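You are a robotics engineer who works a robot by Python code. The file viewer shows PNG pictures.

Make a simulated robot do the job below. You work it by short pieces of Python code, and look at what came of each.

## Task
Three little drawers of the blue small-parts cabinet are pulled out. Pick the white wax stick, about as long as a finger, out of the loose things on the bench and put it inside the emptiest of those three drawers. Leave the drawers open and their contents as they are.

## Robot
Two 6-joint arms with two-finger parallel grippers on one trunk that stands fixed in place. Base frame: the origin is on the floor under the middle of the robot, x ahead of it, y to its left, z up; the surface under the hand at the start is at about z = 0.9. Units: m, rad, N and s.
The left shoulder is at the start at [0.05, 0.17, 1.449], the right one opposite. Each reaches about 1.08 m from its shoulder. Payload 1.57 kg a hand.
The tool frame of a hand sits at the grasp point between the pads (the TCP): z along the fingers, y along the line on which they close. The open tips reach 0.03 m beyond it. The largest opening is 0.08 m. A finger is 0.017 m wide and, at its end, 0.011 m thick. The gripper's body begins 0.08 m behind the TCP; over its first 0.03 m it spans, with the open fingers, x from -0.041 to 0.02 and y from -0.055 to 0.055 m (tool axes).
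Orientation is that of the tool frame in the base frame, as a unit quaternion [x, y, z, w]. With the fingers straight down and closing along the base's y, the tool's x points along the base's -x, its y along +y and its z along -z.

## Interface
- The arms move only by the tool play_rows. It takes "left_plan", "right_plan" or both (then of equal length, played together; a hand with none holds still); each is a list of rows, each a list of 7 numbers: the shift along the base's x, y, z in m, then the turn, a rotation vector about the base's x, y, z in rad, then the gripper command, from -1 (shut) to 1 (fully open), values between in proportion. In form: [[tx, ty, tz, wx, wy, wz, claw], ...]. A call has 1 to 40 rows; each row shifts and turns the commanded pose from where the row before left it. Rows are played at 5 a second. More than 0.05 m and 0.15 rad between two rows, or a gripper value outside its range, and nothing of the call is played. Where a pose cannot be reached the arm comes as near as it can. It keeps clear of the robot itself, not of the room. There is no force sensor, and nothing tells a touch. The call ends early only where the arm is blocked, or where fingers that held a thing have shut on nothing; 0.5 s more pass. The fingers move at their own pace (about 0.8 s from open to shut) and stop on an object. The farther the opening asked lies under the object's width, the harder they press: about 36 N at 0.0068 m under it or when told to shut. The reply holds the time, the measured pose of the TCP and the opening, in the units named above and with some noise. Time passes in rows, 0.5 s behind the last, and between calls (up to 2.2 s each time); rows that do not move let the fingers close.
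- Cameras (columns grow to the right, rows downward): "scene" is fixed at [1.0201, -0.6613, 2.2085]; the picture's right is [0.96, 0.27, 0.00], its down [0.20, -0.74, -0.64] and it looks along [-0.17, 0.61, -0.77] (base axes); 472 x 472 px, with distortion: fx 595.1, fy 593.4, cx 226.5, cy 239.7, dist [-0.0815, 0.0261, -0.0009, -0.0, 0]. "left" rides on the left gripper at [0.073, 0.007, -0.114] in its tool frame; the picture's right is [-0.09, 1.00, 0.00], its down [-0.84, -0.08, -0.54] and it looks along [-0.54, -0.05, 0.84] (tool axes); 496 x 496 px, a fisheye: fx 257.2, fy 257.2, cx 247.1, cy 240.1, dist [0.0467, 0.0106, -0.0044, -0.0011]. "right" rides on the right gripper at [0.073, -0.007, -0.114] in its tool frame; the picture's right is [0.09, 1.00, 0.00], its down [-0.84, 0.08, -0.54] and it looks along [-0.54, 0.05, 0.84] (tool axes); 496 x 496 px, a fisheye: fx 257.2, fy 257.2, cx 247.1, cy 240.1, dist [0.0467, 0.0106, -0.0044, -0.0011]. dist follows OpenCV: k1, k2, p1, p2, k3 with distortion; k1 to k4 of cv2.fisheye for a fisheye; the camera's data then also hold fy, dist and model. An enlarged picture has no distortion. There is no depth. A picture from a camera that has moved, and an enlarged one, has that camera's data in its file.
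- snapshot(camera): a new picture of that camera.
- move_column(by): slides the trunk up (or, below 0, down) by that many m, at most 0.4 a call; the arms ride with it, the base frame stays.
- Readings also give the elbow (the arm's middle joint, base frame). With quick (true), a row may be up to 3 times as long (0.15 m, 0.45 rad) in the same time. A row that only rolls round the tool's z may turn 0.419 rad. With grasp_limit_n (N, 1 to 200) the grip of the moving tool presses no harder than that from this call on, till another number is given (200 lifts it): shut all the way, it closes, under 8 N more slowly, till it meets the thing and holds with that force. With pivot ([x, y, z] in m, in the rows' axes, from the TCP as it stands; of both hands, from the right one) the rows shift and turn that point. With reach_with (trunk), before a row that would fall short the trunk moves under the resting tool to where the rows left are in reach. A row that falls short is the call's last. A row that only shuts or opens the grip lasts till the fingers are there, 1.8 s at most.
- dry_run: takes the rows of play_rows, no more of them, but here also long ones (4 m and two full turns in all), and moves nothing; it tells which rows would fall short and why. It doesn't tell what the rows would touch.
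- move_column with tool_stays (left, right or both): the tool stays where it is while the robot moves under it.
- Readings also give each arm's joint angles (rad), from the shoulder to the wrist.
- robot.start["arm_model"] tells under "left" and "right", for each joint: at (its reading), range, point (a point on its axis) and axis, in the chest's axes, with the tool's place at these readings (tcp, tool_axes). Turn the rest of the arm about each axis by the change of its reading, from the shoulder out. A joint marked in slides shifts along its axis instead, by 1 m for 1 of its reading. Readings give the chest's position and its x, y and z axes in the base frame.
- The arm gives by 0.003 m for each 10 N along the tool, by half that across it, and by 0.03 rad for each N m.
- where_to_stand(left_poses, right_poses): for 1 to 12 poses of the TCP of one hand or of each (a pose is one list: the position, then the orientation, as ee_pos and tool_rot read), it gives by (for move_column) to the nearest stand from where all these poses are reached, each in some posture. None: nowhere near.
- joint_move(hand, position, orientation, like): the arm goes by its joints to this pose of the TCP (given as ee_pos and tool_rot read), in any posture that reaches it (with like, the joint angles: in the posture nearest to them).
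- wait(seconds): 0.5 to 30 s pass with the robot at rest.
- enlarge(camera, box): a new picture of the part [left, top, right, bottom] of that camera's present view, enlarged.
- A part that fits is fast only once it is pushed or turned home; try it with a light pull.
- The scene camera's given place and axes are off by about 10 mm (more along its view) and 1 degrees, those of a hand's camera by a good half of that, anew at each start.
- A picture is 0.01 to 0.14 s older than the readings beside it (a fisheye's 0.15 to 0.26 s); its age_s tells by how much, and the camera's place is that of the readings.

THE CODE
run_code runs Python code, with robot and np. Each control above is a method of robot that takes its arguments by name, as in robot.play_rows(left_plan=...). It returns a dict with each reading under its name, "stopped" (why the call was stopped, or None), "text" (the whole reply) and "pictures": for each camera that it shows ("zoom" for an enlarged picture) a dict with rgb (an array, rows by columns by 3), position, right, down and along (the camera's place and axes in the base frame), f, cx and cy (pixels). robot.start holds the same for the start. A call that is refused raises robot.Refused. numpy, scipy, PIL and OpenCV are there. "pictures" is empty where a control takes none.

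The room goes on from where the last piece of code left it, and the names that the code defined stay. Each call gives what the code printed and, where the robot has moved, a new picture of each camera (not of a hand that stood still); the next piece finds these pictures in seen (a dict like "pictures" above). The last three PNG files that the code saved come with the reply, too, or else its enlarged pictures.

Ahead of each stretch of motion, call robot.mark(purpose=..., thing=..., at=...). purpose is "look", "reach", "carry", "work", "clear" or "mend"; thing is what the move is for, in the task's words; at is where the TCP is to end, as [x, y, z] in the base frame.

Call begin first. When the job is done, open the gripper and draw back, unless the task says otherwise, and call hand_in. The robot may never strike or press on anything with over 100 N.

Request:
begin()

```text
The code runs in /workdir/runs/start0.
t: 0.0
left_ee_pos: [0.7947, 0.1697, 1.2269]
left_tool_rot: [0.0, 1.0, 0.0, -0.001]
left_gripper_width: 0.0801
left_joint angles: [0.0, 0.0, 0.141, 0.199, 0.0, -1.571, 0.0]
left_elbow: [0.6897, 0.1694, 1.4486]
right_ee_pos: [0.793, -0.1716, 1.2273]
right_tool_rot: [0.0, 1.0, 0.0, -0.002]
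right_gripper_width: 0.0797
right_joint angles: [0.0, 0.0, 0.148, 0.194, 0.0, -1.571, 0.0]
right_elbow: [0.6913, -0.1698, 1.4501]
trunk travel left (down, up): [-0.954, 0.016]
chest position: [0.0017, -0.0006, 1.4492]
chest axes: [[1.0, 0.0, -0.0018], [0.0, 1.0, 0.0], [0.0018, 0.0, 1.0]]
at 0 s; pictures: scene, right, left
```

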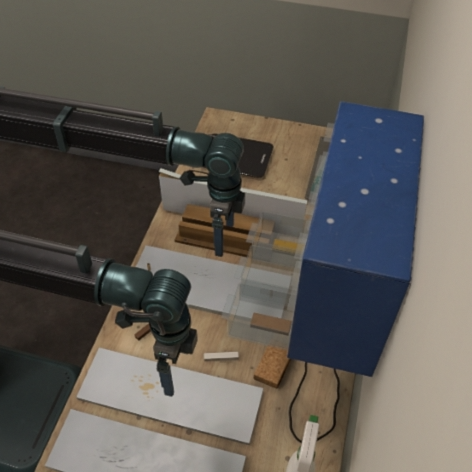

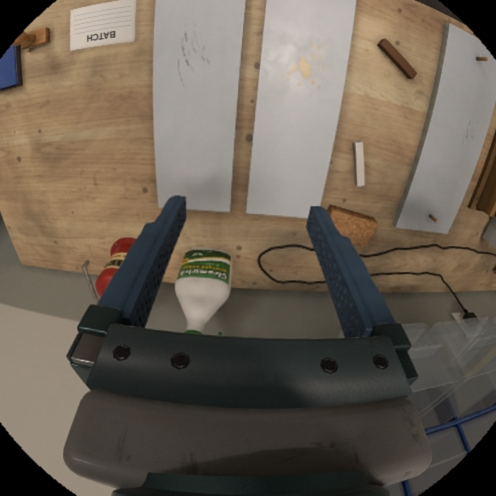

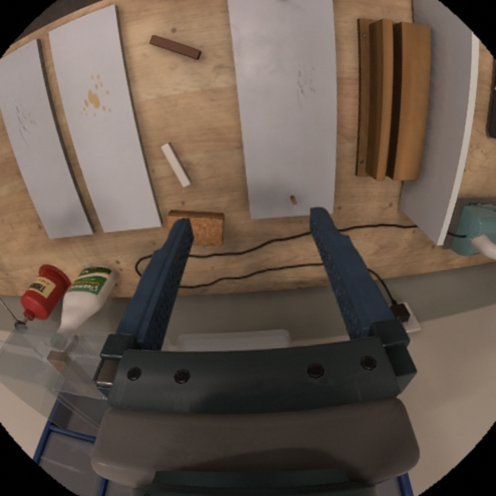

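```python
import json, cv2
from PIL import Image
st=robot.start
print(st.keys())
for k,p in st['pictures'].items():
    print(k,{a:(b if a!='rgb' else b.shape) for a,b in p.items()})
print(st['arm_model'])
z1=robot.enlarge(camera='scene',box=[200,190,350,350])
z2=robot.enlarge(camera='scene',box=[220,260,310,350])
z3=robot.enlarge(camera='scene',box=[235,200,325,290])
for i,z in enumerate([z1,z2,z3]):
    p=z['pictures']['zoom']
    print({a:(b if a!='rgb' else b.shape) for a,b in p.items()})
    Image.fromarray(p['rgb']).resize((900,int(900*p['rgb'].shape[0]/p['rgb'].shape[1])),Image.BICUBIC).save(f'z{i}.png')
```

```text
dict_keys(['stopped', 'text', 't', 'left_ee_pos', 'left_tool_rot', 'left_gripper_width', 'left_joint angles', 'left_elbow', 'right_ee_pos', 'right_tool_rot', 'right_gripper_width', 'right_joint angles', 'right_elbow', 'trunk travel left (down, up)', 'chest position', 'chest axes', 'pictures', 'arm_model'])
scene {'position': array([ 1.0201, -0.6613,  2.2085]), 'right': array([0.964, 0.266, 0.   ]), 'down': array([ 0.2049, -0.7425, -0.6377]), 'along': array([-0.1697,  0.6147, -0.7703]), 'f': 595.1, 'cx': 226.5, 'cy': 239.7, 'fy': 593.4, 'dist': array([-0.0815,  0.0261, -0.0009, -0.    ,  0.    ]), 'model': 'radial', 'age_s': 0.11, 'rgb': (472, 472, 3)}
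right {'position': array([ 0.7213, -0.1779,  1.3426]), 'right': array([-9.150e-02,  9.959e-01, -8.000e-04]), 'down': array([0.8379, 0.0774, 0.5403]), 'along': array([ 0.5381,  0.0488, -0.8414]), 'f': 257.2, 'cx': 247.1, 'cy': 240.1, 'fy': 257.2, 'dist': array([ 0.0467,  0.0106, -0.0044, -0.0011]), 'model': 'fisheye', 'age_s': 0.181, 'rgb': (496, 496, 3)}
left {'position': array([0.7211, 0.1769, 1.3402]), 'right': array([9.360e-02, 9.957e-01, 7.000e-04]), 'down': array([ 0.8363, -0.079 ,  0.5426]), 'along': array([ 0.5402, -0.0503, -0.84  ]), 'f': 257.2, 'cx': 247.1, 'cy': 240.1, 'fy': 257.2, 'dist': array([ 0.0467,  0.0106, -0.0044, -0.0011]), 'model': 'fisheye', 'age_s': 0.159, 'rgb': (496, 496, 3)}
{'left': {'at': [0.0, 0.0, 0.14172, 0.19967, 0.0, -1.5701, 0.0], 'range': [[-1.8675, 1.8675], [0.0, 0.0], [0.0, 0.24435], [0.0, 0.24435], [-2.86234, 2.86234], [-2.00713, 2.00713], [-3.00197, 3.00197]], 'point': [[0.0476, 0.17, -0.1092], [0.0475, 0.17, 0.0008], [0.4692, 0.17, 0.0016], [0.6889, 0.17, 0.0019], [0.6889, 0.17, 0.0019], [0.7889, 0.17, 0.0021], [0.7891, 0.17, -0.0629]], 'axis': [[-0.0018, 0.0, 1.0], [0.0, 0.0, 0.0], [1.0, 0.0, 0.0018], [1.0, 0.0, 0.0018], [-1.0, 0.0, -0.0018], [0.0, -1.0, 0.0], [-0.0025, 0.0, 1.0]], 'slides': [False, False, True, True, False, False, False], 'tcp': [0.7894, 0.17, -0.2179], 'tool_axes': [[-1.0, 0.0, -0.0025], [0.0, 1.0, 0.0], [0.0025, 0.0, -1.0]]}, 'right': {'at': [0.0, 0.00017, 0.14818, 0.19338, 0.0, -1.5701, 0.0], 'range': [[-1.8675, 1.8675], [0.0, 0.0], [0.0, 0.24435], [0.0, 0.24435], [-2.86234, 2.86234], [-2.00713, 2.00713], [-3.00197, 3.00197]], 'point': [[0.0476, -0.17, -0.1092], [0.0475, -0.17, 0.0008], [0.4756, -0.17, 0.0016], [0.6889, -0.17, 0.0019], [0.6889, -0.17, 0.0019], [0.7889, -0.17, 0.0021], [0.7891, -0.17, -0.0629]],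 'axis': [[0.0018, 0.0, -1.0], [0.0, 0.0, 0.0], [1.0, 0.0, 0.0018], [1.0, 0.0, 0.0018], [1.0, 0.0, 0.0018], [0.0, -1.0, 0.0001], [0.0025, -0.0001, -1.0]], 'slides': [False, False, True, True, False, False, False], 'tcp': [0.7895, -0.17, -0.2179], 'tool_axes': [[-1.0, 0.0, -0.0025], [0.0, 1.0, -0.0001], [0.0025, -0.0001, -1.0]]}}
{'position': array([ 1.0201, -0.6613,  2.2085]), 'right': array([0.964, 0.266, 0.   ]), 'down': array([ 0.2049, -0.7425, -0.6377]), 'along': array([-0.1697,  0.6147, -0.7703]), 'f': 1740.5, 'cx': 93.0, 'cy': 146.1, 'age_s': 0.11, 'rgb': (472, 472, 3)}
{'position': array([ 1.0201, -0.6613,  2.2085]), 'right': array([0.964, 0.266, 0.   ]), 'down': array([ 0.2049, -0.7425, -0.6377]), 'along': array([-0.1697,  0.6147, -0.7703]), 'f': 3092.2, 'cx': 34.8, 'cy': -106.0, 'age_s': 0.11, 'rgb': (472, 472, 3)}
{'position': array([ 1.0201, -0.6613,  2.2085]), 'right': array([0.964, 0.266, 0.   ]), 'down': array([ 0.2049, -0.7425, -0.6377]), 'along': array([-0.1697,  0.6147, -0.7703]), 'f': 3103.9, 'cx': -43.9, 'cy': 208.0, 'age_s': 0.11, 'rgb': (472, 472, 3)}
at 0 s; pictures: z0.png, z1.png, z2.png
```

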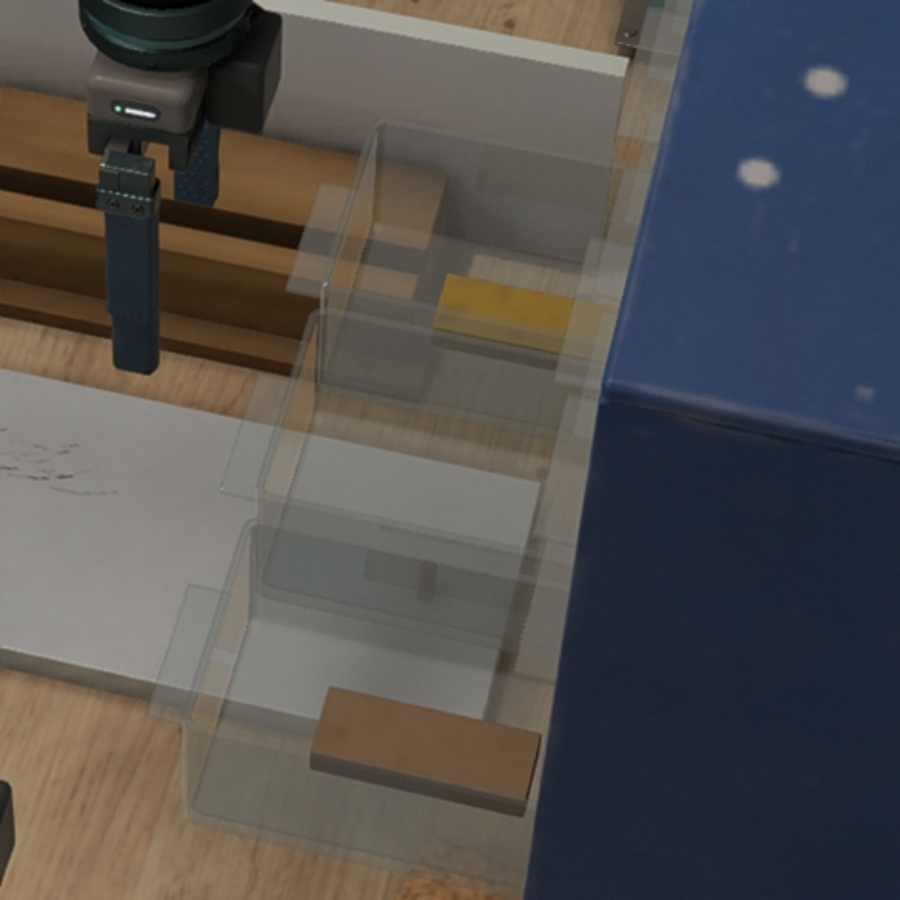

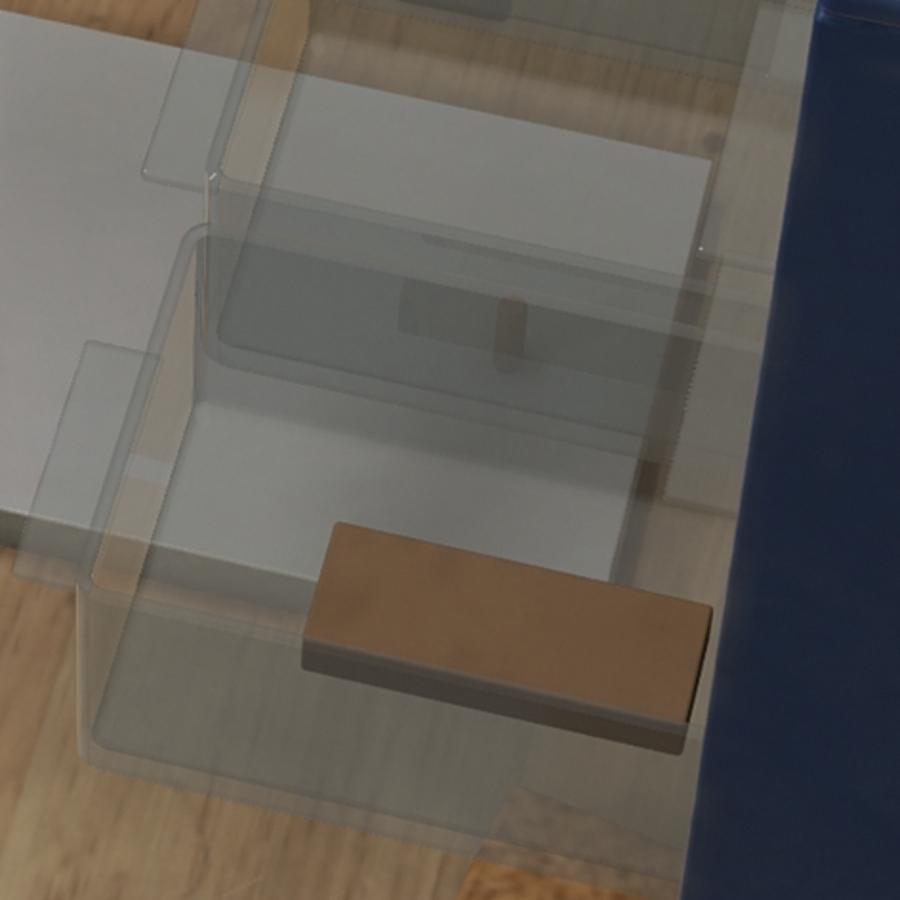

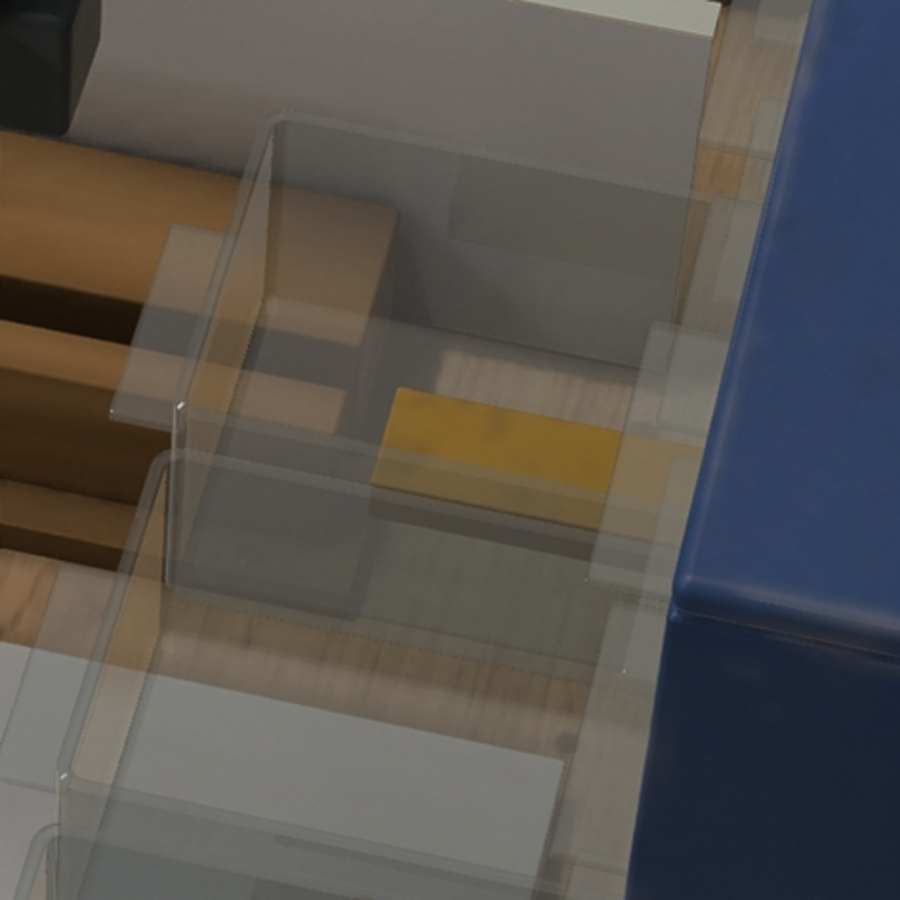

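```python
def Z(cam,box,name,size=900):
    p=robot.enlarge(camera=cam,box=box)['pictures']['zoom']
    Image.fromarray(p['rgb']).resize((size,int(size*p['rgb'].shape[0]/p['rgb'].shape[1])),Image.BICUBIC).save(name+'.png')
    p['S']=size/p['rgb'].shape[1]
    print(name,{a:(np.round(b,4) if a not in('rgb','model') else getattr(b,'shape',b)) for a,b in p.items()})
    return p
S0=[z['pictures']['zoom'] for z in (z1,z2,z3)]
for p in S0: p['S']=900/472
a=Z('left',[0,300,196,496],'a')
b=Z('right',[340,290,496,446],'b')
c=Z('left',[150,260,330,440],'c')
```

```text
a {'position': array([0.7211, 0.1769, 1.3402]), 'right': array([9.360e-02, 9.957e-01, 7.000e-04]), 'down': array([ 0.8363, -0.079 ,  0.5426]), 'along': array([ 0.5402, -0.0503, -0.84  ]), 'f': np.float64(255.7), 'cx': np.float64(548.0), 'cy': np.float64(-52.4), 'age_s': np.float64(0.159), 'rgb': (496, 496, 3), 'S': np.float64(1.8145)}
b {'position': array([ 0.7213, -0.1779,  1.3426]), 'right': array([-9.150e-02,  9.959e-01, -8.000e-04]), 'down': array([0.8379, 0.0774, 0.5403]), 'along': array([ 0.5381,  0.0488, -0.8414]), 'f': np.float64(255.6), 'cx': np.float64(-52.3), 'cy': np.float64(-52.3), 'age_s': np.float64(0.181), 'rgb': (496, 496, 3), 'S': np.float64(1.8145)}
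c {'position': array([0.7211, 0.1769, 1.3402]), 'right': array([9.360e-02, 9.957e-01, 7.000e-04]), 'down': array([ 0.8363, -0.079 ,  0.5426]), 'along': array([ 0.5402, -0.0503, -0.84  ]), 'f': np.float64(542.5), 'cx': np.float64(268.5), 'cy': np.float64(-42.2), 'age_s': np.float64(0.159), 'rgb': (496, 496, 3), 'S': np.float64(1.8145)}
at 0 s; pictures: a.png, b.png, c.png
```

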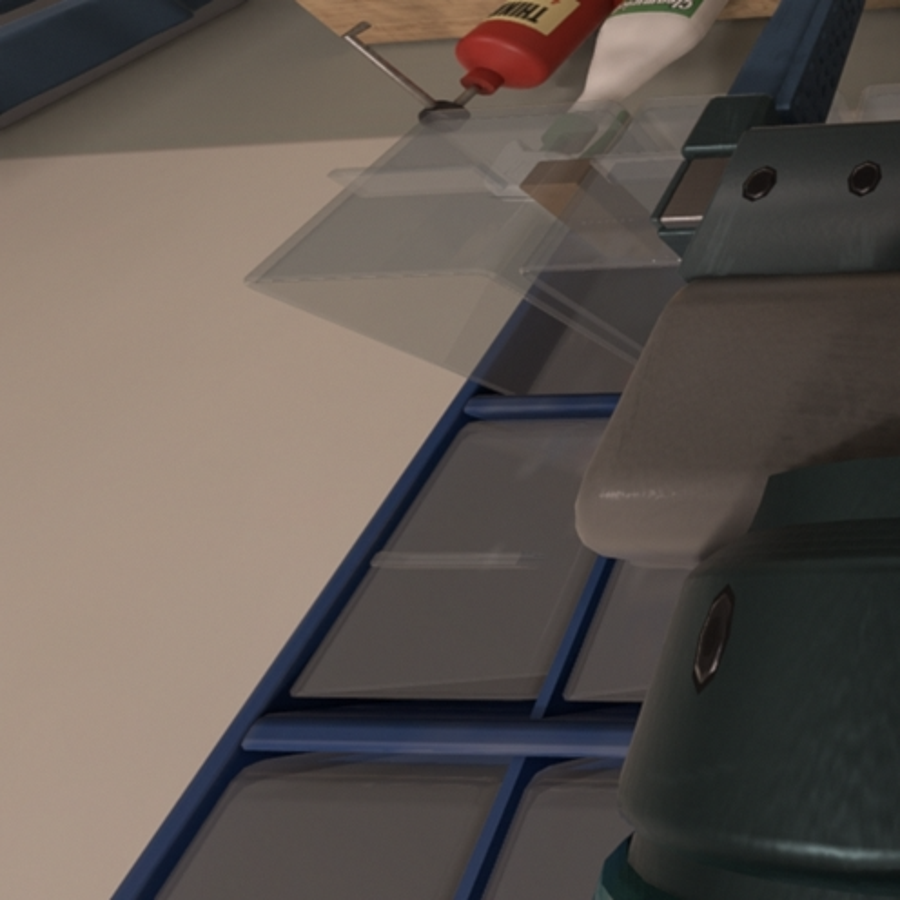

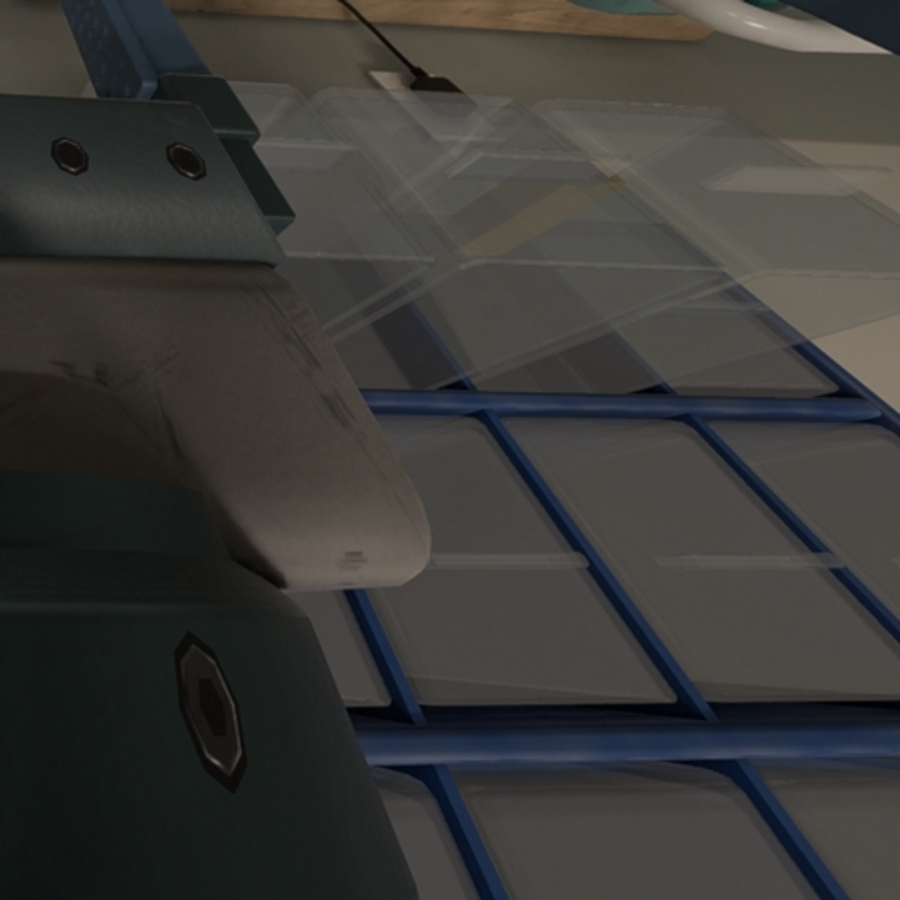

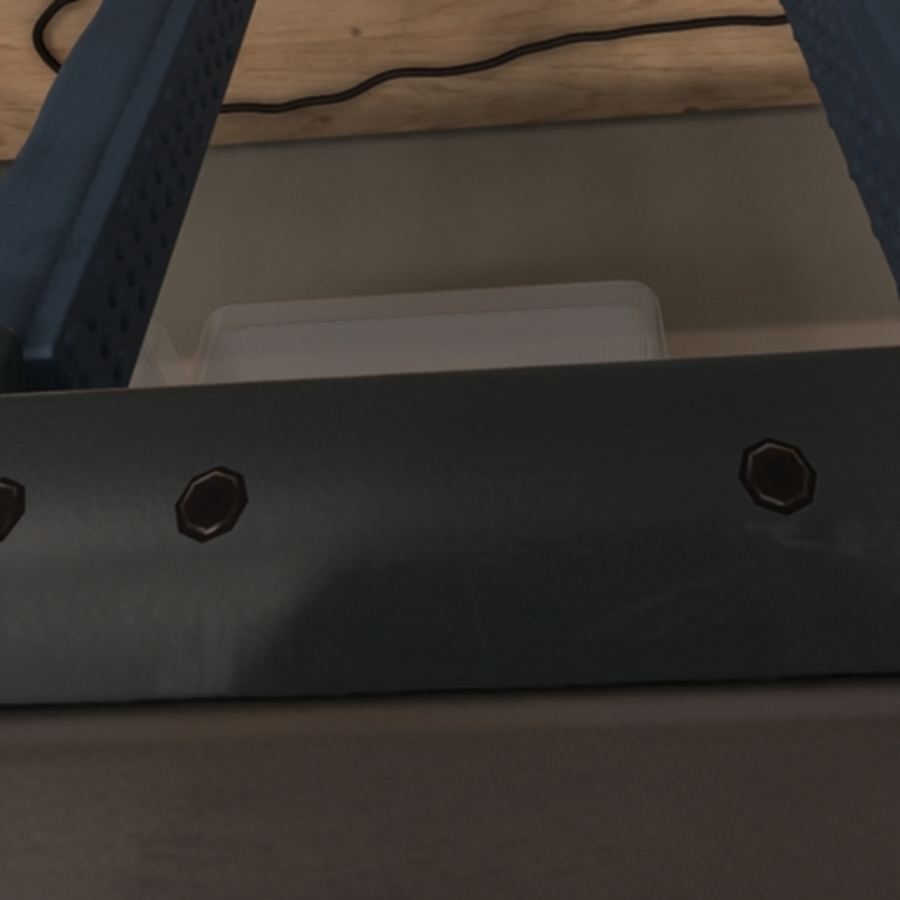

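```python
sl=Z('left',[136,125,216,205],'sl')
sr=Z('right',[320,125,400,205],'sr')
ss=Z('scene',[182,316,262,396],'ss')
```

```text
sl {'position': array([0.7211, 0.1769, 1.3402]), 'right': array([9.360e-02, 9.957e-01, 7.000e-04]), 'down': array([ 0.8363, -0.079 ,  0.5426]), 'along': array([ 0.5402, -0.0503, -0.84  ]), 'f': np.float64(1356.6), 'cx': np.float64(660.2), 'cy': np.float64(682.5), 'age_s': np.float64(0.159), 'rgb': (496, 496, 3), 'S': np.float64(1.8145)}
sr {'position': array([ 0.7213, -0.1779,  1.3426]), 'right': array([-9.150e-02,  9.959e-01, -8.000e-04]), 'down': array([0.8379, 0.0774, 0.5403]), 'along': array([ 0.5381,  0.0488, -0.8414]), 'f': np.float64(1194.1), 'cx': np.float64(-348.6), 'cy': np.float64(649.5), 'age_s': np.float64(0.181), 'rgb': (496, 496, 3), 'S': np.float64(1.8145)}
ss {'position': array([ 1.0201, -0.6613,  2.2085]), 'right': array([0.964, 0.266, 0.   ]), 'down': array([ 0.2049, -0.7425, -0.6377]), 'along': array([-0.1697,  0.6147, -0.7703]), 'f': np.float64(3460.7), 'cx': np.float64(262.3), 'cy': np.float64(-445.7), 'age_s': np.float64(0.11), 'rgb': (472, 472, 3), 'S': np.float64(1.9068)}
at 0 s; pictures: sl.png, sr.png, ss.png
```

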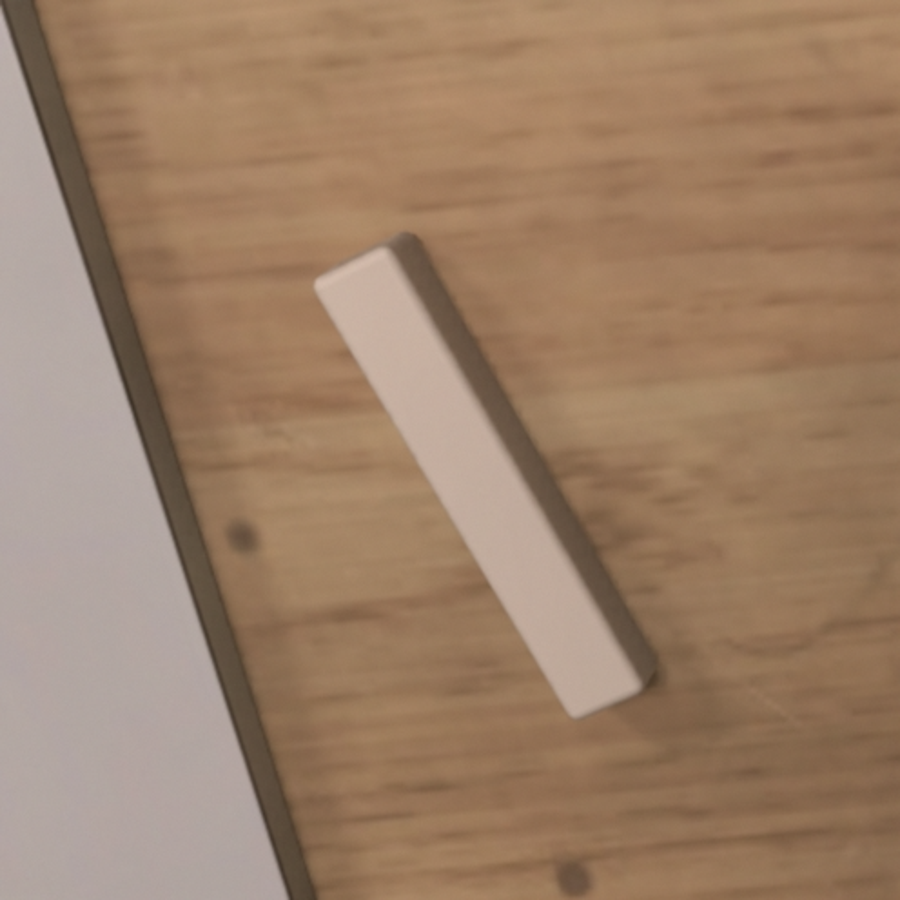

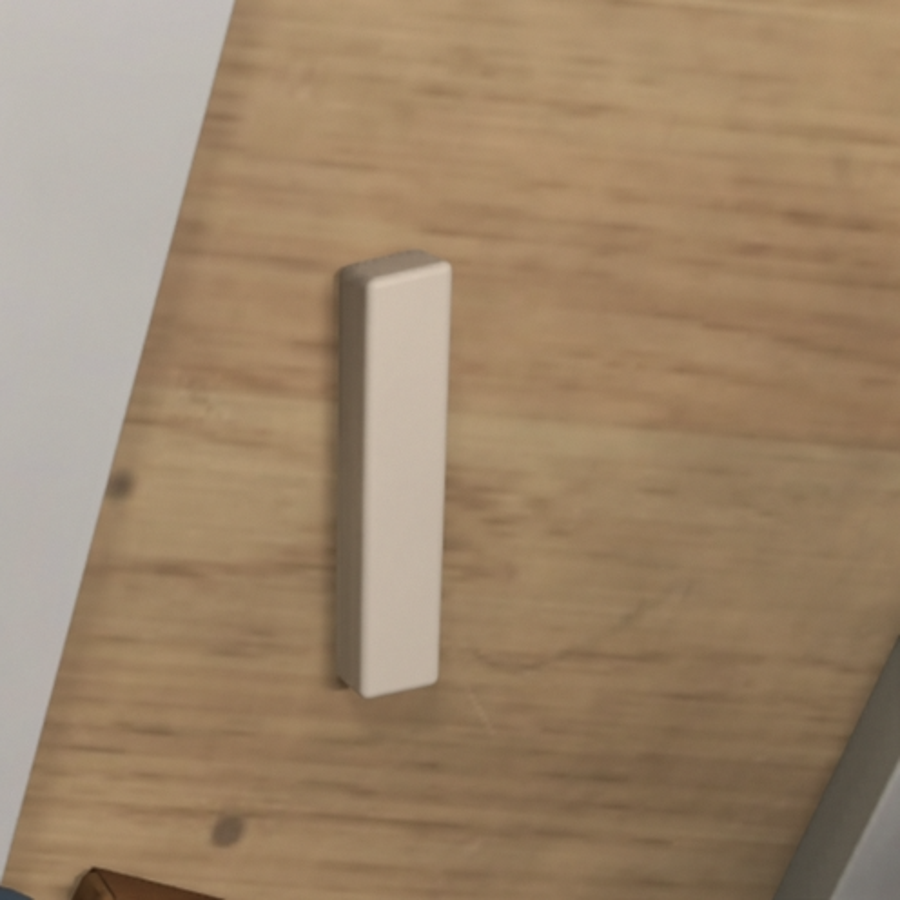

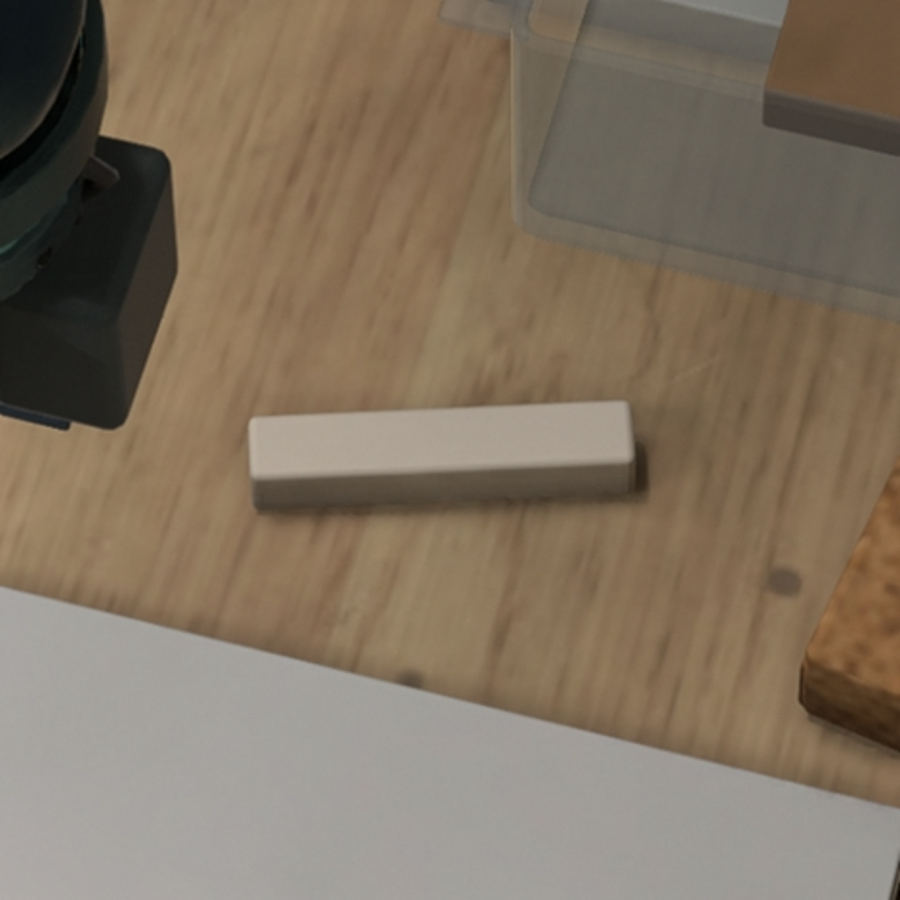

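```python
def ray(p,u,v):
    S=p.get('S',1)
    u=(u+.5)/S-.5; v=(v+.5)/S-.5
    m=p.get('model')
    K=np.array([[p['f'],0,p['cx']],[0,p.get('fy',p['f']),p['cy']],[0,0,1.]])
    if m=='fisheye':
        x,y=cv2.fisheye.undistortPoints(np.array([[[u,v]]],float),K,np.array(p['dist'],float))[0,0]
    elif m=='radial':
        x,y=cv2.undistortPoints(np.array([[[u,v]]],float),K,np.array(p['dist'],float))[0,0]
    else:
        x,y=(u-p['cx'])/p['f'],(v-p['cy'])/p['f']
    d=x*np.array(p['right'])+y*np.array(p['down'])+np.array(p['along'])
    return np.array(p['position']),d/np.linalg.norm(d)
def proj(p,X):
    d=np.array(X)-p['position']
    q=np.array([d@p['right'],d@p['down'],d@p['along']])
    m=p.get('model')
    K=np.array([[p['f'],0,p['cx']],[0,p.get('fy',p['f']),p['cy']],[0,0,1.]])
    if m=='fisheye':
        uv=cv2.fisheye.projectPoints(q.reshape(1,1,3),np.zeros(3),np.zeros(3),K,np.array(p['dist'],float))[0][0,0]
    elif m=='radial':
        uv=cv2.projectPoints(q.reshape(1,1,3),np.zeros(3),np.zeros(3),K,np.array(p['dist'],float))[0][0,0]
    else: uv=np.array([p['f']*q[0]/q[2]+p['cx'],p['f']*q[1]/q[2]+p['cy']])
    return (uv+.5)*p.get('S',1)-.5
def tri(*obs):
    A=np.zeros((3,3));B=np.zeros(3);R=[ray(*o) for o in obs]
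    for o,d in R:
        M=np.eye(3)-np.outer(d,d);A+=M;B+=M@o
    X=np.linalg.solve(A,B)
    return X,[round(float(np.linalg.norm(np.cross(X-o,d))),4) for o,d in R]
def onp(p,u,v,val,ax=2):
    o,d=ray(p,u,v);return o+d*(val-o[ax])/d[ax]
np.set_printoptions(precision=4,suppress=True)
pts={'near-right':[(sl,313,283),(sr,368,279),(ss,251,478)],
'near-left':[(sl,388,245),(sr,452,261),(ss,249,418)],
'far-right':[(sl,573,720),(sr,361,699),(ss,635,461)],
'far-left':[(sl,645,688),(sr,438,684),(ss,629,400)],
'knot1':[(sl,242,537),(sr,119,485),(ss,410,683)],
'knot2':[(sl,574,879),(sr,228,830),(ss,784,581)]}
for k,o in pts.items():
    print(k,tri(*o[:2]),tri(*o))
print('drawer top front near corner', tri((a,245,283),(S0[1],78,585)))
print('drawer bottom front near corner', tri((a,437,108),(S0[1],82,765)))
print('drawer1 top front far corner', tri((a,492,271),(S0[1],190,225),(b,433,259)))
print('drawer2 top front near corner', tri((a,520,271),(S0[1],208,178),(b,462,265)))
print('drawer2 top front far corner', tri((S0[2],157,452),(b,725,268)))
print('drawer3 top front near corner', tri((S0[2],176,410),(b,755,273)))
```

```text
near-right (array([0.7896, 0.0196, 0.9023]), [0.0072, 0.0072]) (array([0.7864, 0.0145, 0.8958]), [0.0118, 0.0074, 0.0125])
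near-left (array([0.7848, 0.0341, 0.903 ]), [0.0071, 0.0071]) (array([0.7817, 0.0289, 0.8962]), [0.0117, 0.0077, 0.0127])
far-right (array([0.8698, 0.0462, 0.9037]), [0.0064, 0.0064]) (array([0.8671, 0.0409, 0.8988]), [0.0115, 0.0066, 0.0129])
far-left (array([0.8649, 0.0609, 0.9043]), [0.0064, 0.0064]) (array([0.8621, 0.0555, 0.8993]), [0.0116, 0.0068, 0.0133])
knot1 (array([ 0.835 , -0.0114,  0.8874]), [0.0067, 0.0067]) (array([ 0.8321, -0.0167,  0.8813]), [0.0115, 0.007, 0.0126])
knot2 (array([0.9075, 0.0344, 0.8888]), [0.0065, 0.0065]) (array([0.9048, 0.029 , 0.8843]), [0.0118, 0.0065, 0.0132])
drawer top front near corner (array([ 0.876 , -0.093 ,  1.2772]), [0.0108, 0.0108])
drawer bottom front near corner (array([ 0.8768, -0.0941,  1.2134]), [0.0103, 0.0103])
drawer1 top front far corner (array([ 0.8734, -0.0041,  1.2785]), [0.0108, 0.0123, 0.0037])
drawer2 top front near corner (array([0.874 , 0.0059, 1.2793]), [0.01, 0.0115, 0.0034])
drawer2 top front far corner (array([0.8649, 0.0781, 1.2835]), [0.0024, 0.0024])
drawer3 top front near corner (array([0.8662, 0.0891, 1.284 ]), [0.0022, 0.0022])
at 0 s; pictures: none, as the robot has not moved
```

```python
from scipy.spatial.transform import Rotation as Rot
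R0=Rot.from_quat([0,1,0,0])
def ori(yaw,tilt,roll=0): # degrees; tilt>0 fingers point forward
    return Rot.from_euler('z',yaw,degrees=True)*Rot.from_euler('y',-tilt,degrees=True)*R0*Rot.from_euler('z',roll,degrees=True)
for plan in ([[0,0,-0.03,0,0,0,1]],[[0,0,-0.1,0,0,0,1]],[[0,0,-0.3,0,0,0,1]],[[0,0,0.05,0,0,0,1]],[[0,0,0.11,0,-1.047,0,1]]):
    try:
        r=robot.dry_run(right_plan=plan);print(plan,r['text'])
    except Exception as e: print(e)
r=robot.dry_run(right_plan=[[0,0,-0.2,0,0,0,1]],left_plan=[[0,0,-0.2,0,0,0,1]]);print(r['text'])
print(robot.where_to_stand(right_poses=[[0.82,0.035,0.915,*ori(18,25).as_quat()]])['text'])
print(robot.where_to_stand(right_poses=[[0.92,0.042,1.245,*ori(0,25).as_quat()]])['text'])
g1=Z('scene',[105,255,255,405],'g1')
g2=Z('scene',[160,120,300,260],'g2')
g3=Z('scene',[200,90,472,390],'g3')
```

```text
[[0, 0, -0.03, 0, 0, 0, 1]] right hand would fall short: row 1 (row 1: the arm can't take that pose from this posture; short by 0.029 m and 0.0 rad; no clear posture reaches the last pose from here; with reach_with the robot looks for a place from which the rows are in reach)
[[0, 0, -0.1, 0, 0, 0, 1]] right hand would fall short: row 1 (row 1: the arm can't take that pose from this posture; short by 0.099 m and 0.0 rad; the last pose is in reach with the trunk moved by -0.1 m; with reach_with the robot looks for a place from which the rows are in reach)
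[[0, 0, -0.3, 0, 0, 0, 1]] right hand would fall short: row 1 (row 1: the arm can't take that pose from this posture; short by 0.299 m and 0.0 rad; the last pose is in reach with the trunk moved by -0.3 m; with reach_with the robot looks for a place from which the rows are in reach)
[[0, 0, 0.05, 0, 0, 0, 1]] right hand would fall short: row 1 (row 1: the arm can't take that pose from this posture; short by 0.051 m and 0.0 rad; no clear posture reaches the last pose from here; with reach_with the robot looks for a place from which the rows are in reach)
[[0, 0, 0.11, 0, -1.047, 0, 1]] right hand would fall short: row 1 (row 1: the arm can't take that pose from this posture; short by 0.11 m and 1.03 rad; another posture of the arm reaches the last pose; with reach_with the robot looks for a place from which the rows are in reach)
left hand would fall short: row 1 (row 1: the arm can't take that pose from this posture; short by 0.199 m and 0.0 rad; the last pose is in reach with the trunk moved by -0.2 m; with reach_with the robot looks for a place from which the rows are in reach)
right hand would fall short: row 1 (row 1: the arm can't take that pose from this posture; short by 0.199 m and 0.0 rad; the last pose is in reach with the trunk moved by -0.2 m; with reach_with the robot looks for a place from which the rows are in reach)
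by: None
by: None
g1 {'position': array([ 1.0201, -0.6613,  2.2085]), 'right': array([0.964, 0.266, 0.   ]), 'down': array([ 0.2049, -0.7425, -0.6377]), 'along': array([-0.1697,  0.6147, -0.7703]), 'f': np.float64(1845.3), 'cx': np.float64(381.8), 'cy': np.float64(-47.6), 'age_s': np.float64(0.11), 'rgb': (472, 472, 3), 'S': np.float64(1.9068)}
g2 {'position': array([ 1.0201, -0.6613,  2.2085]), 'right': array([0.964, 0.266, 0.   ]), 'down': array([ 0.2049, -0.7425, -0.6377]), 'along': array([-0.1697,  0.6147, -0.7703]), 'f': np.float64(1993.2), 'cx': np.float64(224.2), 'cy': np.float64(403.6), 'age_s': np.float64(0.11), 'rgb': (472, 472, 3), 'S': np.float64(1.9068)}
g3 {'position': array([ 1.0201, -0.6613,  2.2085]), 'right': array([0.964, 0.266, 0.   ]), 'down': array([ 0.2049, -0.7425, -0.6377]), 'along': array([-0.1697,  0.6147, -0.7703]), 'f': np.float64(916.4), 'cx': np.float64(81.6), 'cy': np.float64(235.1), 'age_s': np.float64(0.11), 'rgb': (472, 472, 3), 'S': np.float64(1.9068)}
at 0 s; pictures: scene, g1.png, g2.png, g3.png
```

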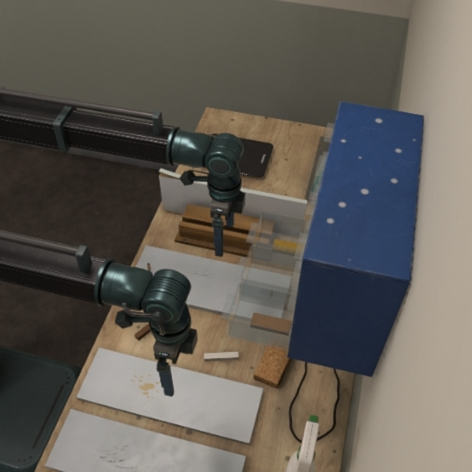

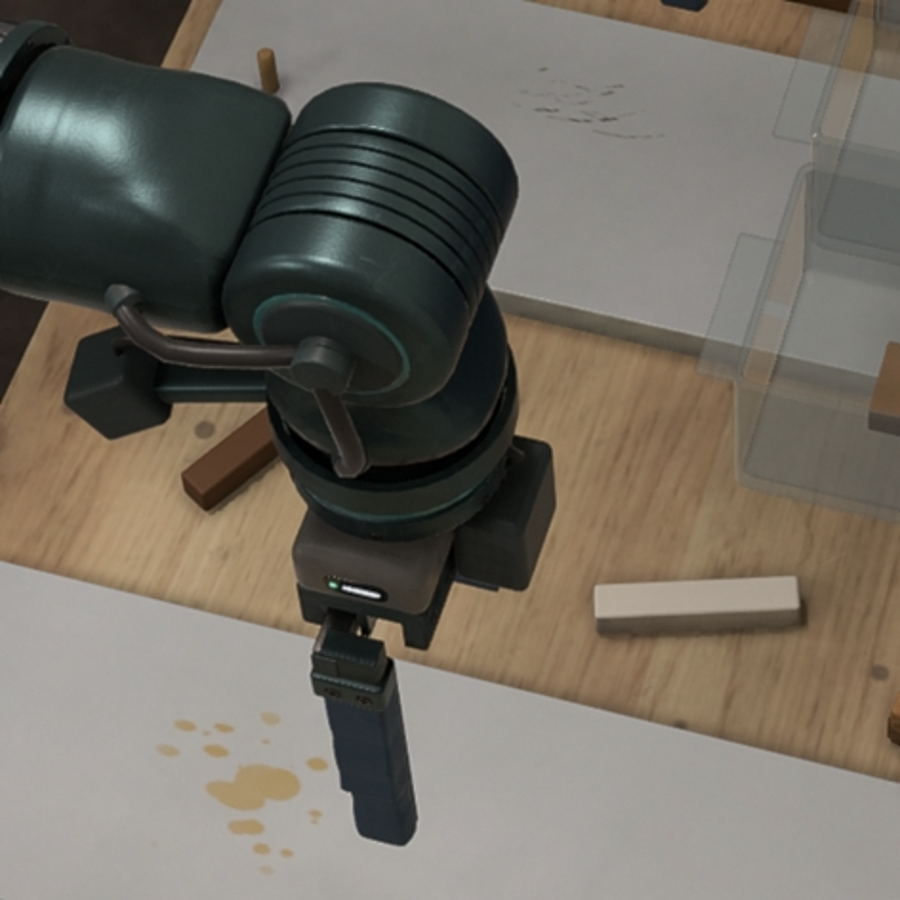

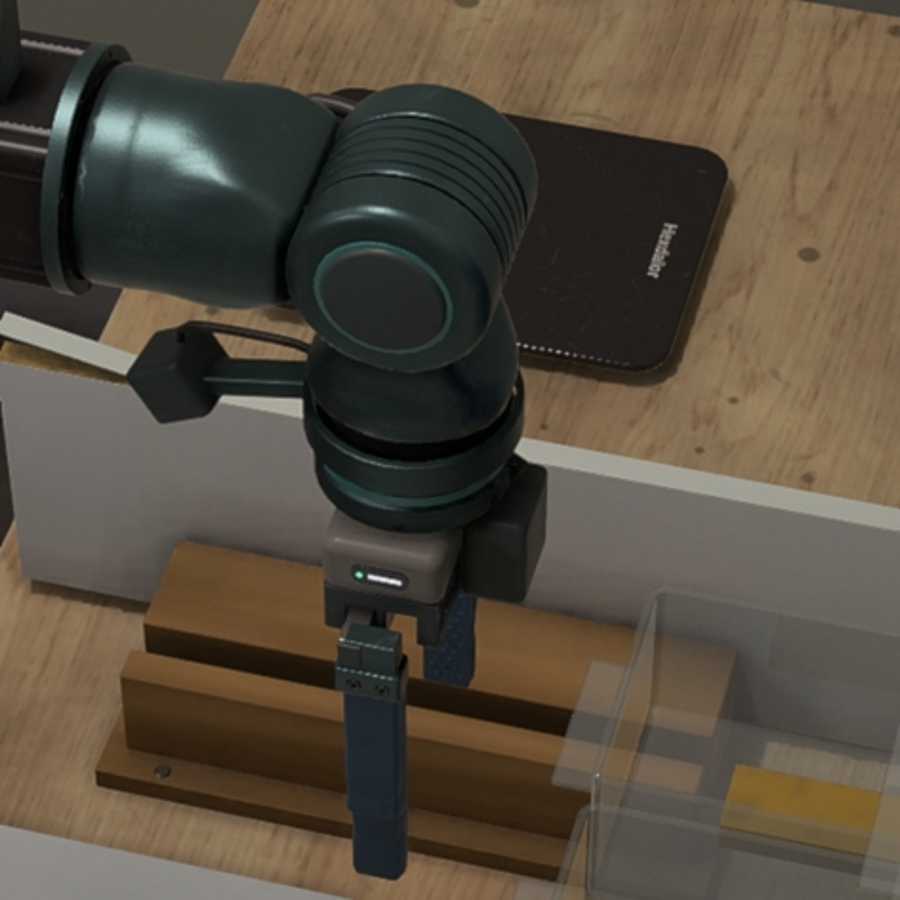

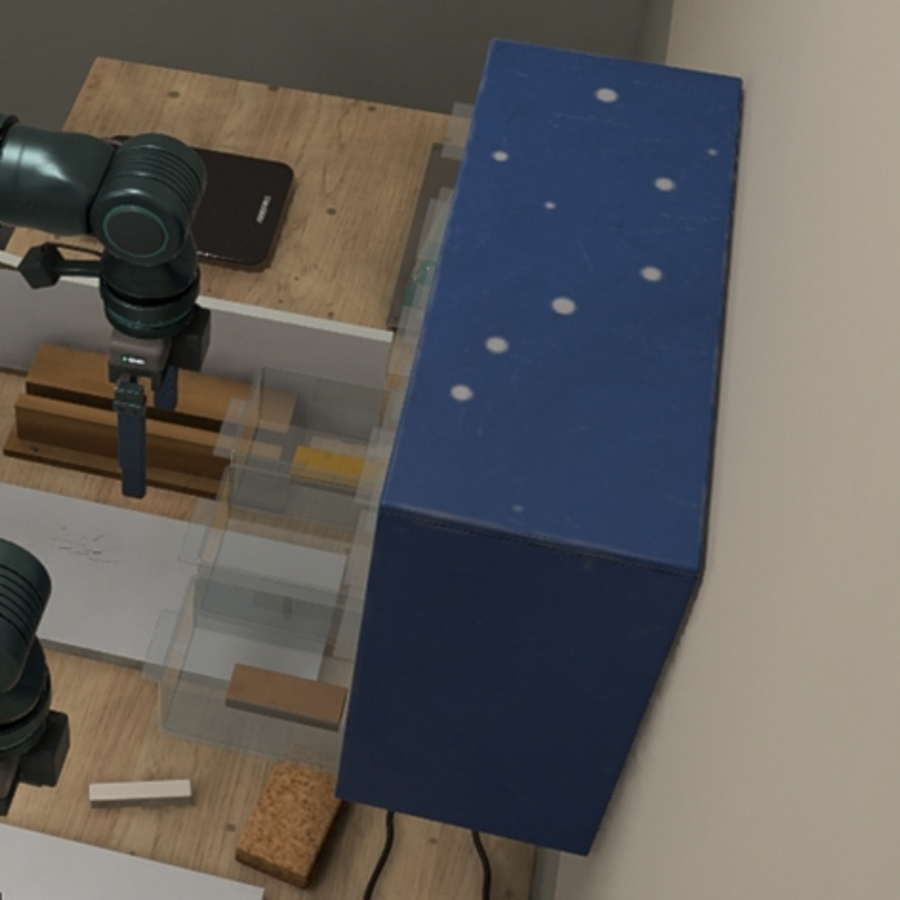

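```python
VIEWS={}
def E(cam,box):
    p=robot.enlarge(camera=cam,box=[int(x) for x in box])['pictures']['zoom'];return p
def grab(tag,cam,boxes):
    VIEWS[tag]=dict(cam=cam,full=robot.snapshot(camera=cam)['pictures'][cam],z=[E(cam,b) for b in boxes])
hb=[[x,y,x+150,y+150] for x in (30,170,310) for y in (10,140)]
grab('L0','left',hb);grab('R0','right',hb)
grab('S0','scene',[[x,y,x+110,y+110] for x in (60,160,260) for y in (260,360)])
def ortho(V,z=0.89,res=0.0008,xr=(0.55,1.2),yr=(-0.4,0.45)):
    xs=np.arange(*xr,res);ys=np.arange(*yr,res)
    X,Y=np.meshgrid(xs,ys,indexing='ij');P=np.stack([X,Y,np.full_like(X,z)],-1)
    out=np.zeros(X.shape+(3,),np.uint8);best=np.zeros(X.shape)
    for p in V['z']:
        d=P-p['position'];q=np.stack([d@p['right'],d@p['down'],d@p['along']],-1)
        u=p['f']*q[...,0]/q[...,2]+p['cx'];v=p['f']*q[...,1]/q[...,2]+p['cy']
        h,w=p['rgb'].shape[:2]
        m=np.minimum(np.minimum(u,w-1-u),np.minimum(v,h-1-v))*(q[...,2]>0)
        im=cv2.remap(p['rgb'],u.astype('f4'),v.astype('f4'),cv2.INTER_LINEAR)
        k=m>best;out[k]=im[k];best[k]=m[k]
    return out
for t in VIEWS: Image.fromarray(ortho(VIEWS[t])).save('o'+t+'.png')
for i in range(4):
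    r=robot.snapshot(camera='left');print({k:v for k,v in r.items() if k not in('pictures',)},r['pictures']['left']['position'])
```

```text
{'stopped': None, 'text': 'taken', 'taken': ''} [0.7211 0.1769 1.3402]
{'stopped': None, 'text': 'taken', 'taken': ''} [0.7211 0.1769 1.3402]
{'stopped': None, 'text': 'taken', 'taken': ''} [0.7211 0.1769 1.3402]
{'stopped': None, 'text': 'taken', 'taken': ''} [0.7211 0.1769 1.3402]
at 0 s; pictures: oL0.png, oR0.png, oS0.png
```

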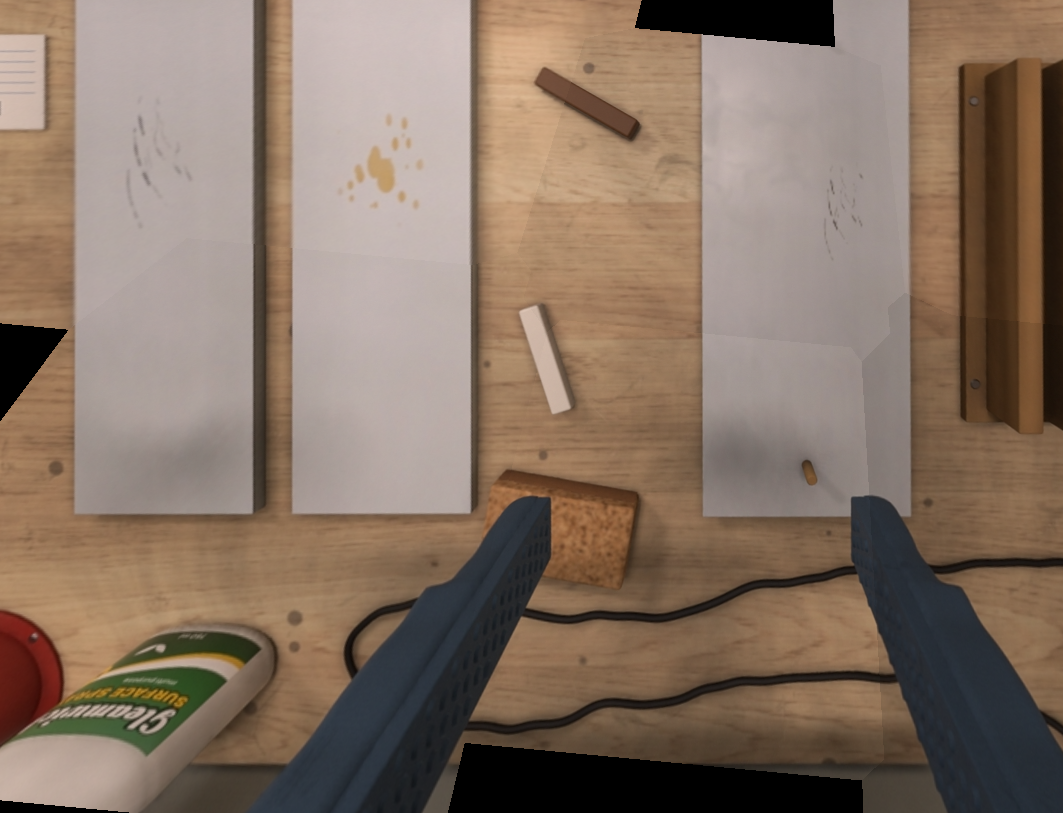

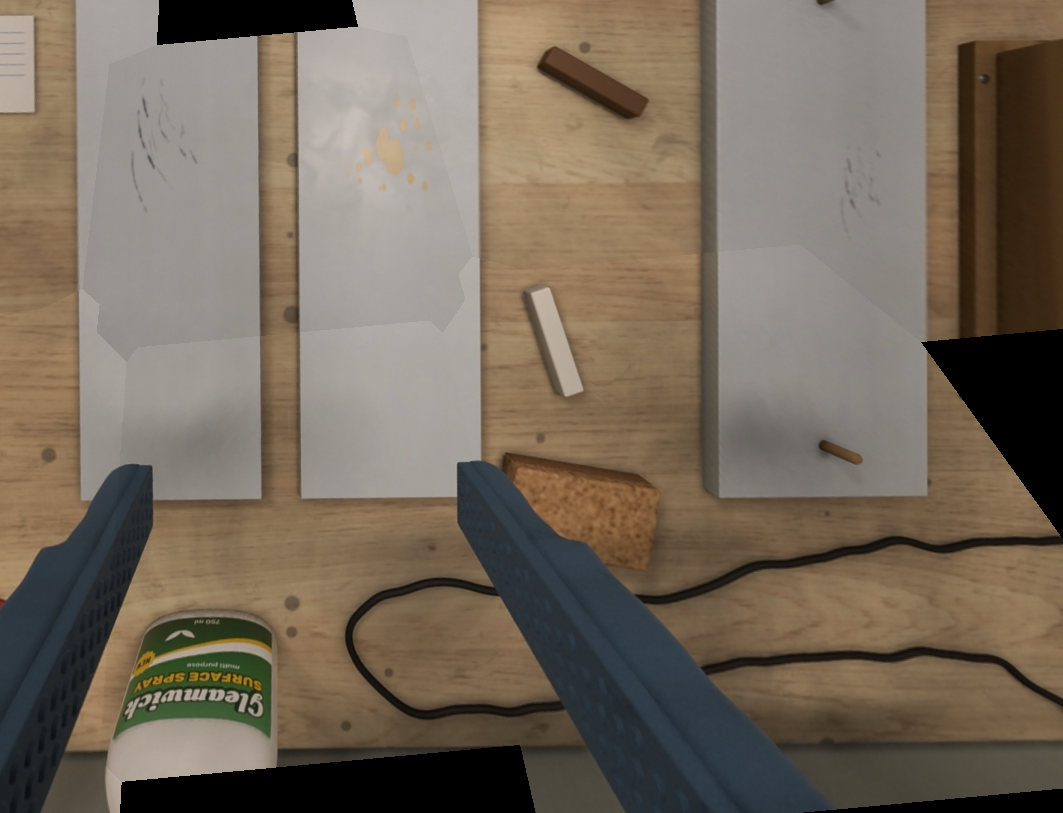

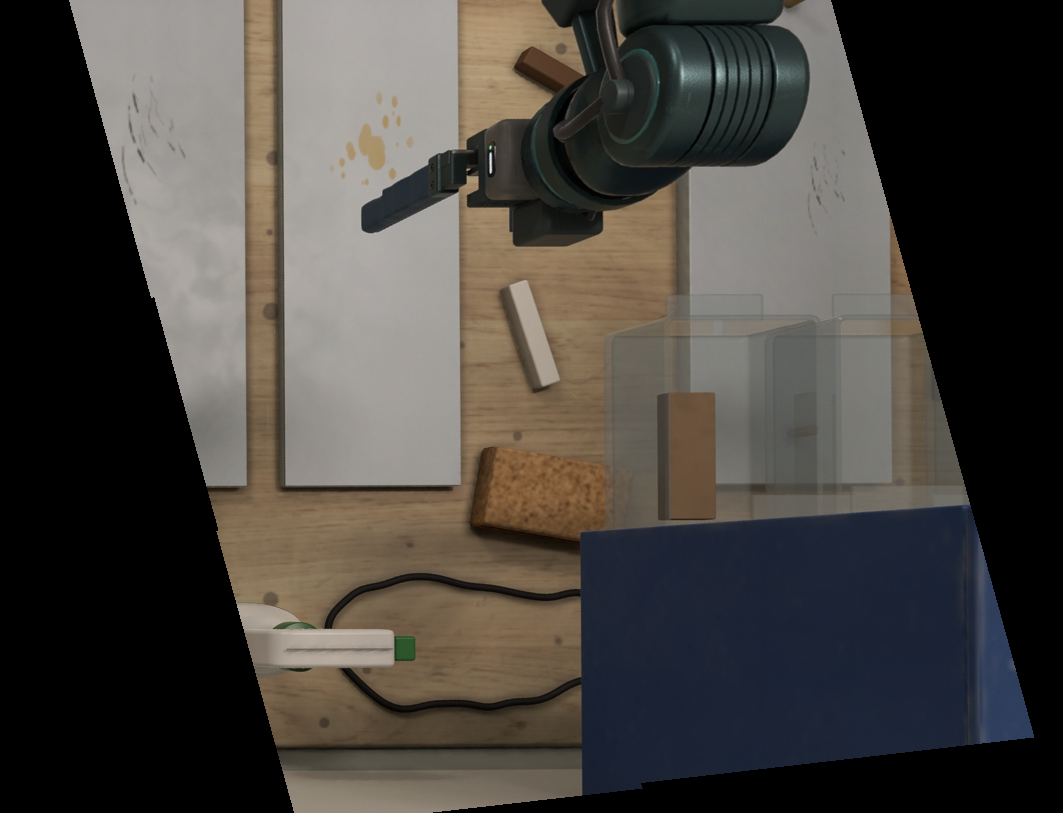

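```python
fl=Z('left',[155,130,355,330],'fl',1400)
fr=Z('right',[145,130,345,330],'fr',1400)
cs=Z('scene',[265,285,345,365],'cs',900)
print('cab bottom front corner on y=-0.1',onp(g3,337,797,-0.105,1),onp(g3,382,507,-0.105,1),onp(g3,587,855,-0.105,1),onp(g3,700,570,-0.105,1))
print('drawer corner on y=-.1',onp(S0[1],78,585,-0.1,1),onp(S0[1],82,765,-0.1,1))
print('rail ends',onp(a,468,405,-0.095,1),onp(a,245,735,-0.095,1),onp(a,245,283,-0.09,1),onp(a,372,560,-0.08,1))
```

```text
fl {'position': array([0.7211, 0.1769, 1.3402]), 'right': array([0.0936, 0.9957, 0.0007]), 'down': array([ 0.8363, -0.079 ,  0.5426]), 'along': array([ 0.5402, -0.0503, -0.84  ]), 'f': np.float64(576.3), 'cx': np.float64(226.3), 'cy': np.float64(275.2), 'age_s': np.float64(0.159), 'rgb': (496, 496, 3), 'S': np.float64(2.8226)}
fr {'position': array([ 0.7213, -0.1779,  1.3426]), 'right': array([-0.0915,  0.9959, -0.0008]), 'down': array([0.8379, 0.0774, 0.5403]), 'along': array([ 0.5381,  0.0488, -0.8414]), 'f': np.float64(576.6), 'cx': np.float64(253.5), 'cy': np.float64(274.9), 'age_s': np.float64(0.181), 'rgb': (496, 496, 3), 'S': np.float64(2.8226)}
cs {'position': array([ 1.0201, -0.6613,  2.2085]), 'right': array([0.964, 0.266, 0.   ]), 'down': array([ 0.2049, -0.7425, -0.6377]), 'along': array([-0.1697,  0.6147, -0.7703]), 'f': np.float64(3460.7), 'cx': np.float64(-223.2), 'cy': np.float64(-264.5), 'age_s': np.float64(0.11), 'rgb': (472, 472, 3), 'S': np.float64(1.9068)}
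cab bottom front corner on y=-0.1 [ 0.9874 -0.105   1.1985] [ 0.9861 -0.105   1.5032] [ 1.1469 -0.105   1.202 ] [ 1.1446 -0.105   1.507 ]
drawer corner on y=-.1 [ 0.8673 -0.1     1.2783] [ 0.8682 -0.1     1.2138]
rail ends [ 1.0078 -0.095   1.2851] [ 1.0057 -0.095   1.3597] [ 0.8867 -0.09    1.2783] [ 0.9945 -0.08    1.3273]
at 0 s; pictures: fl.png, fr.png, cs.png
```

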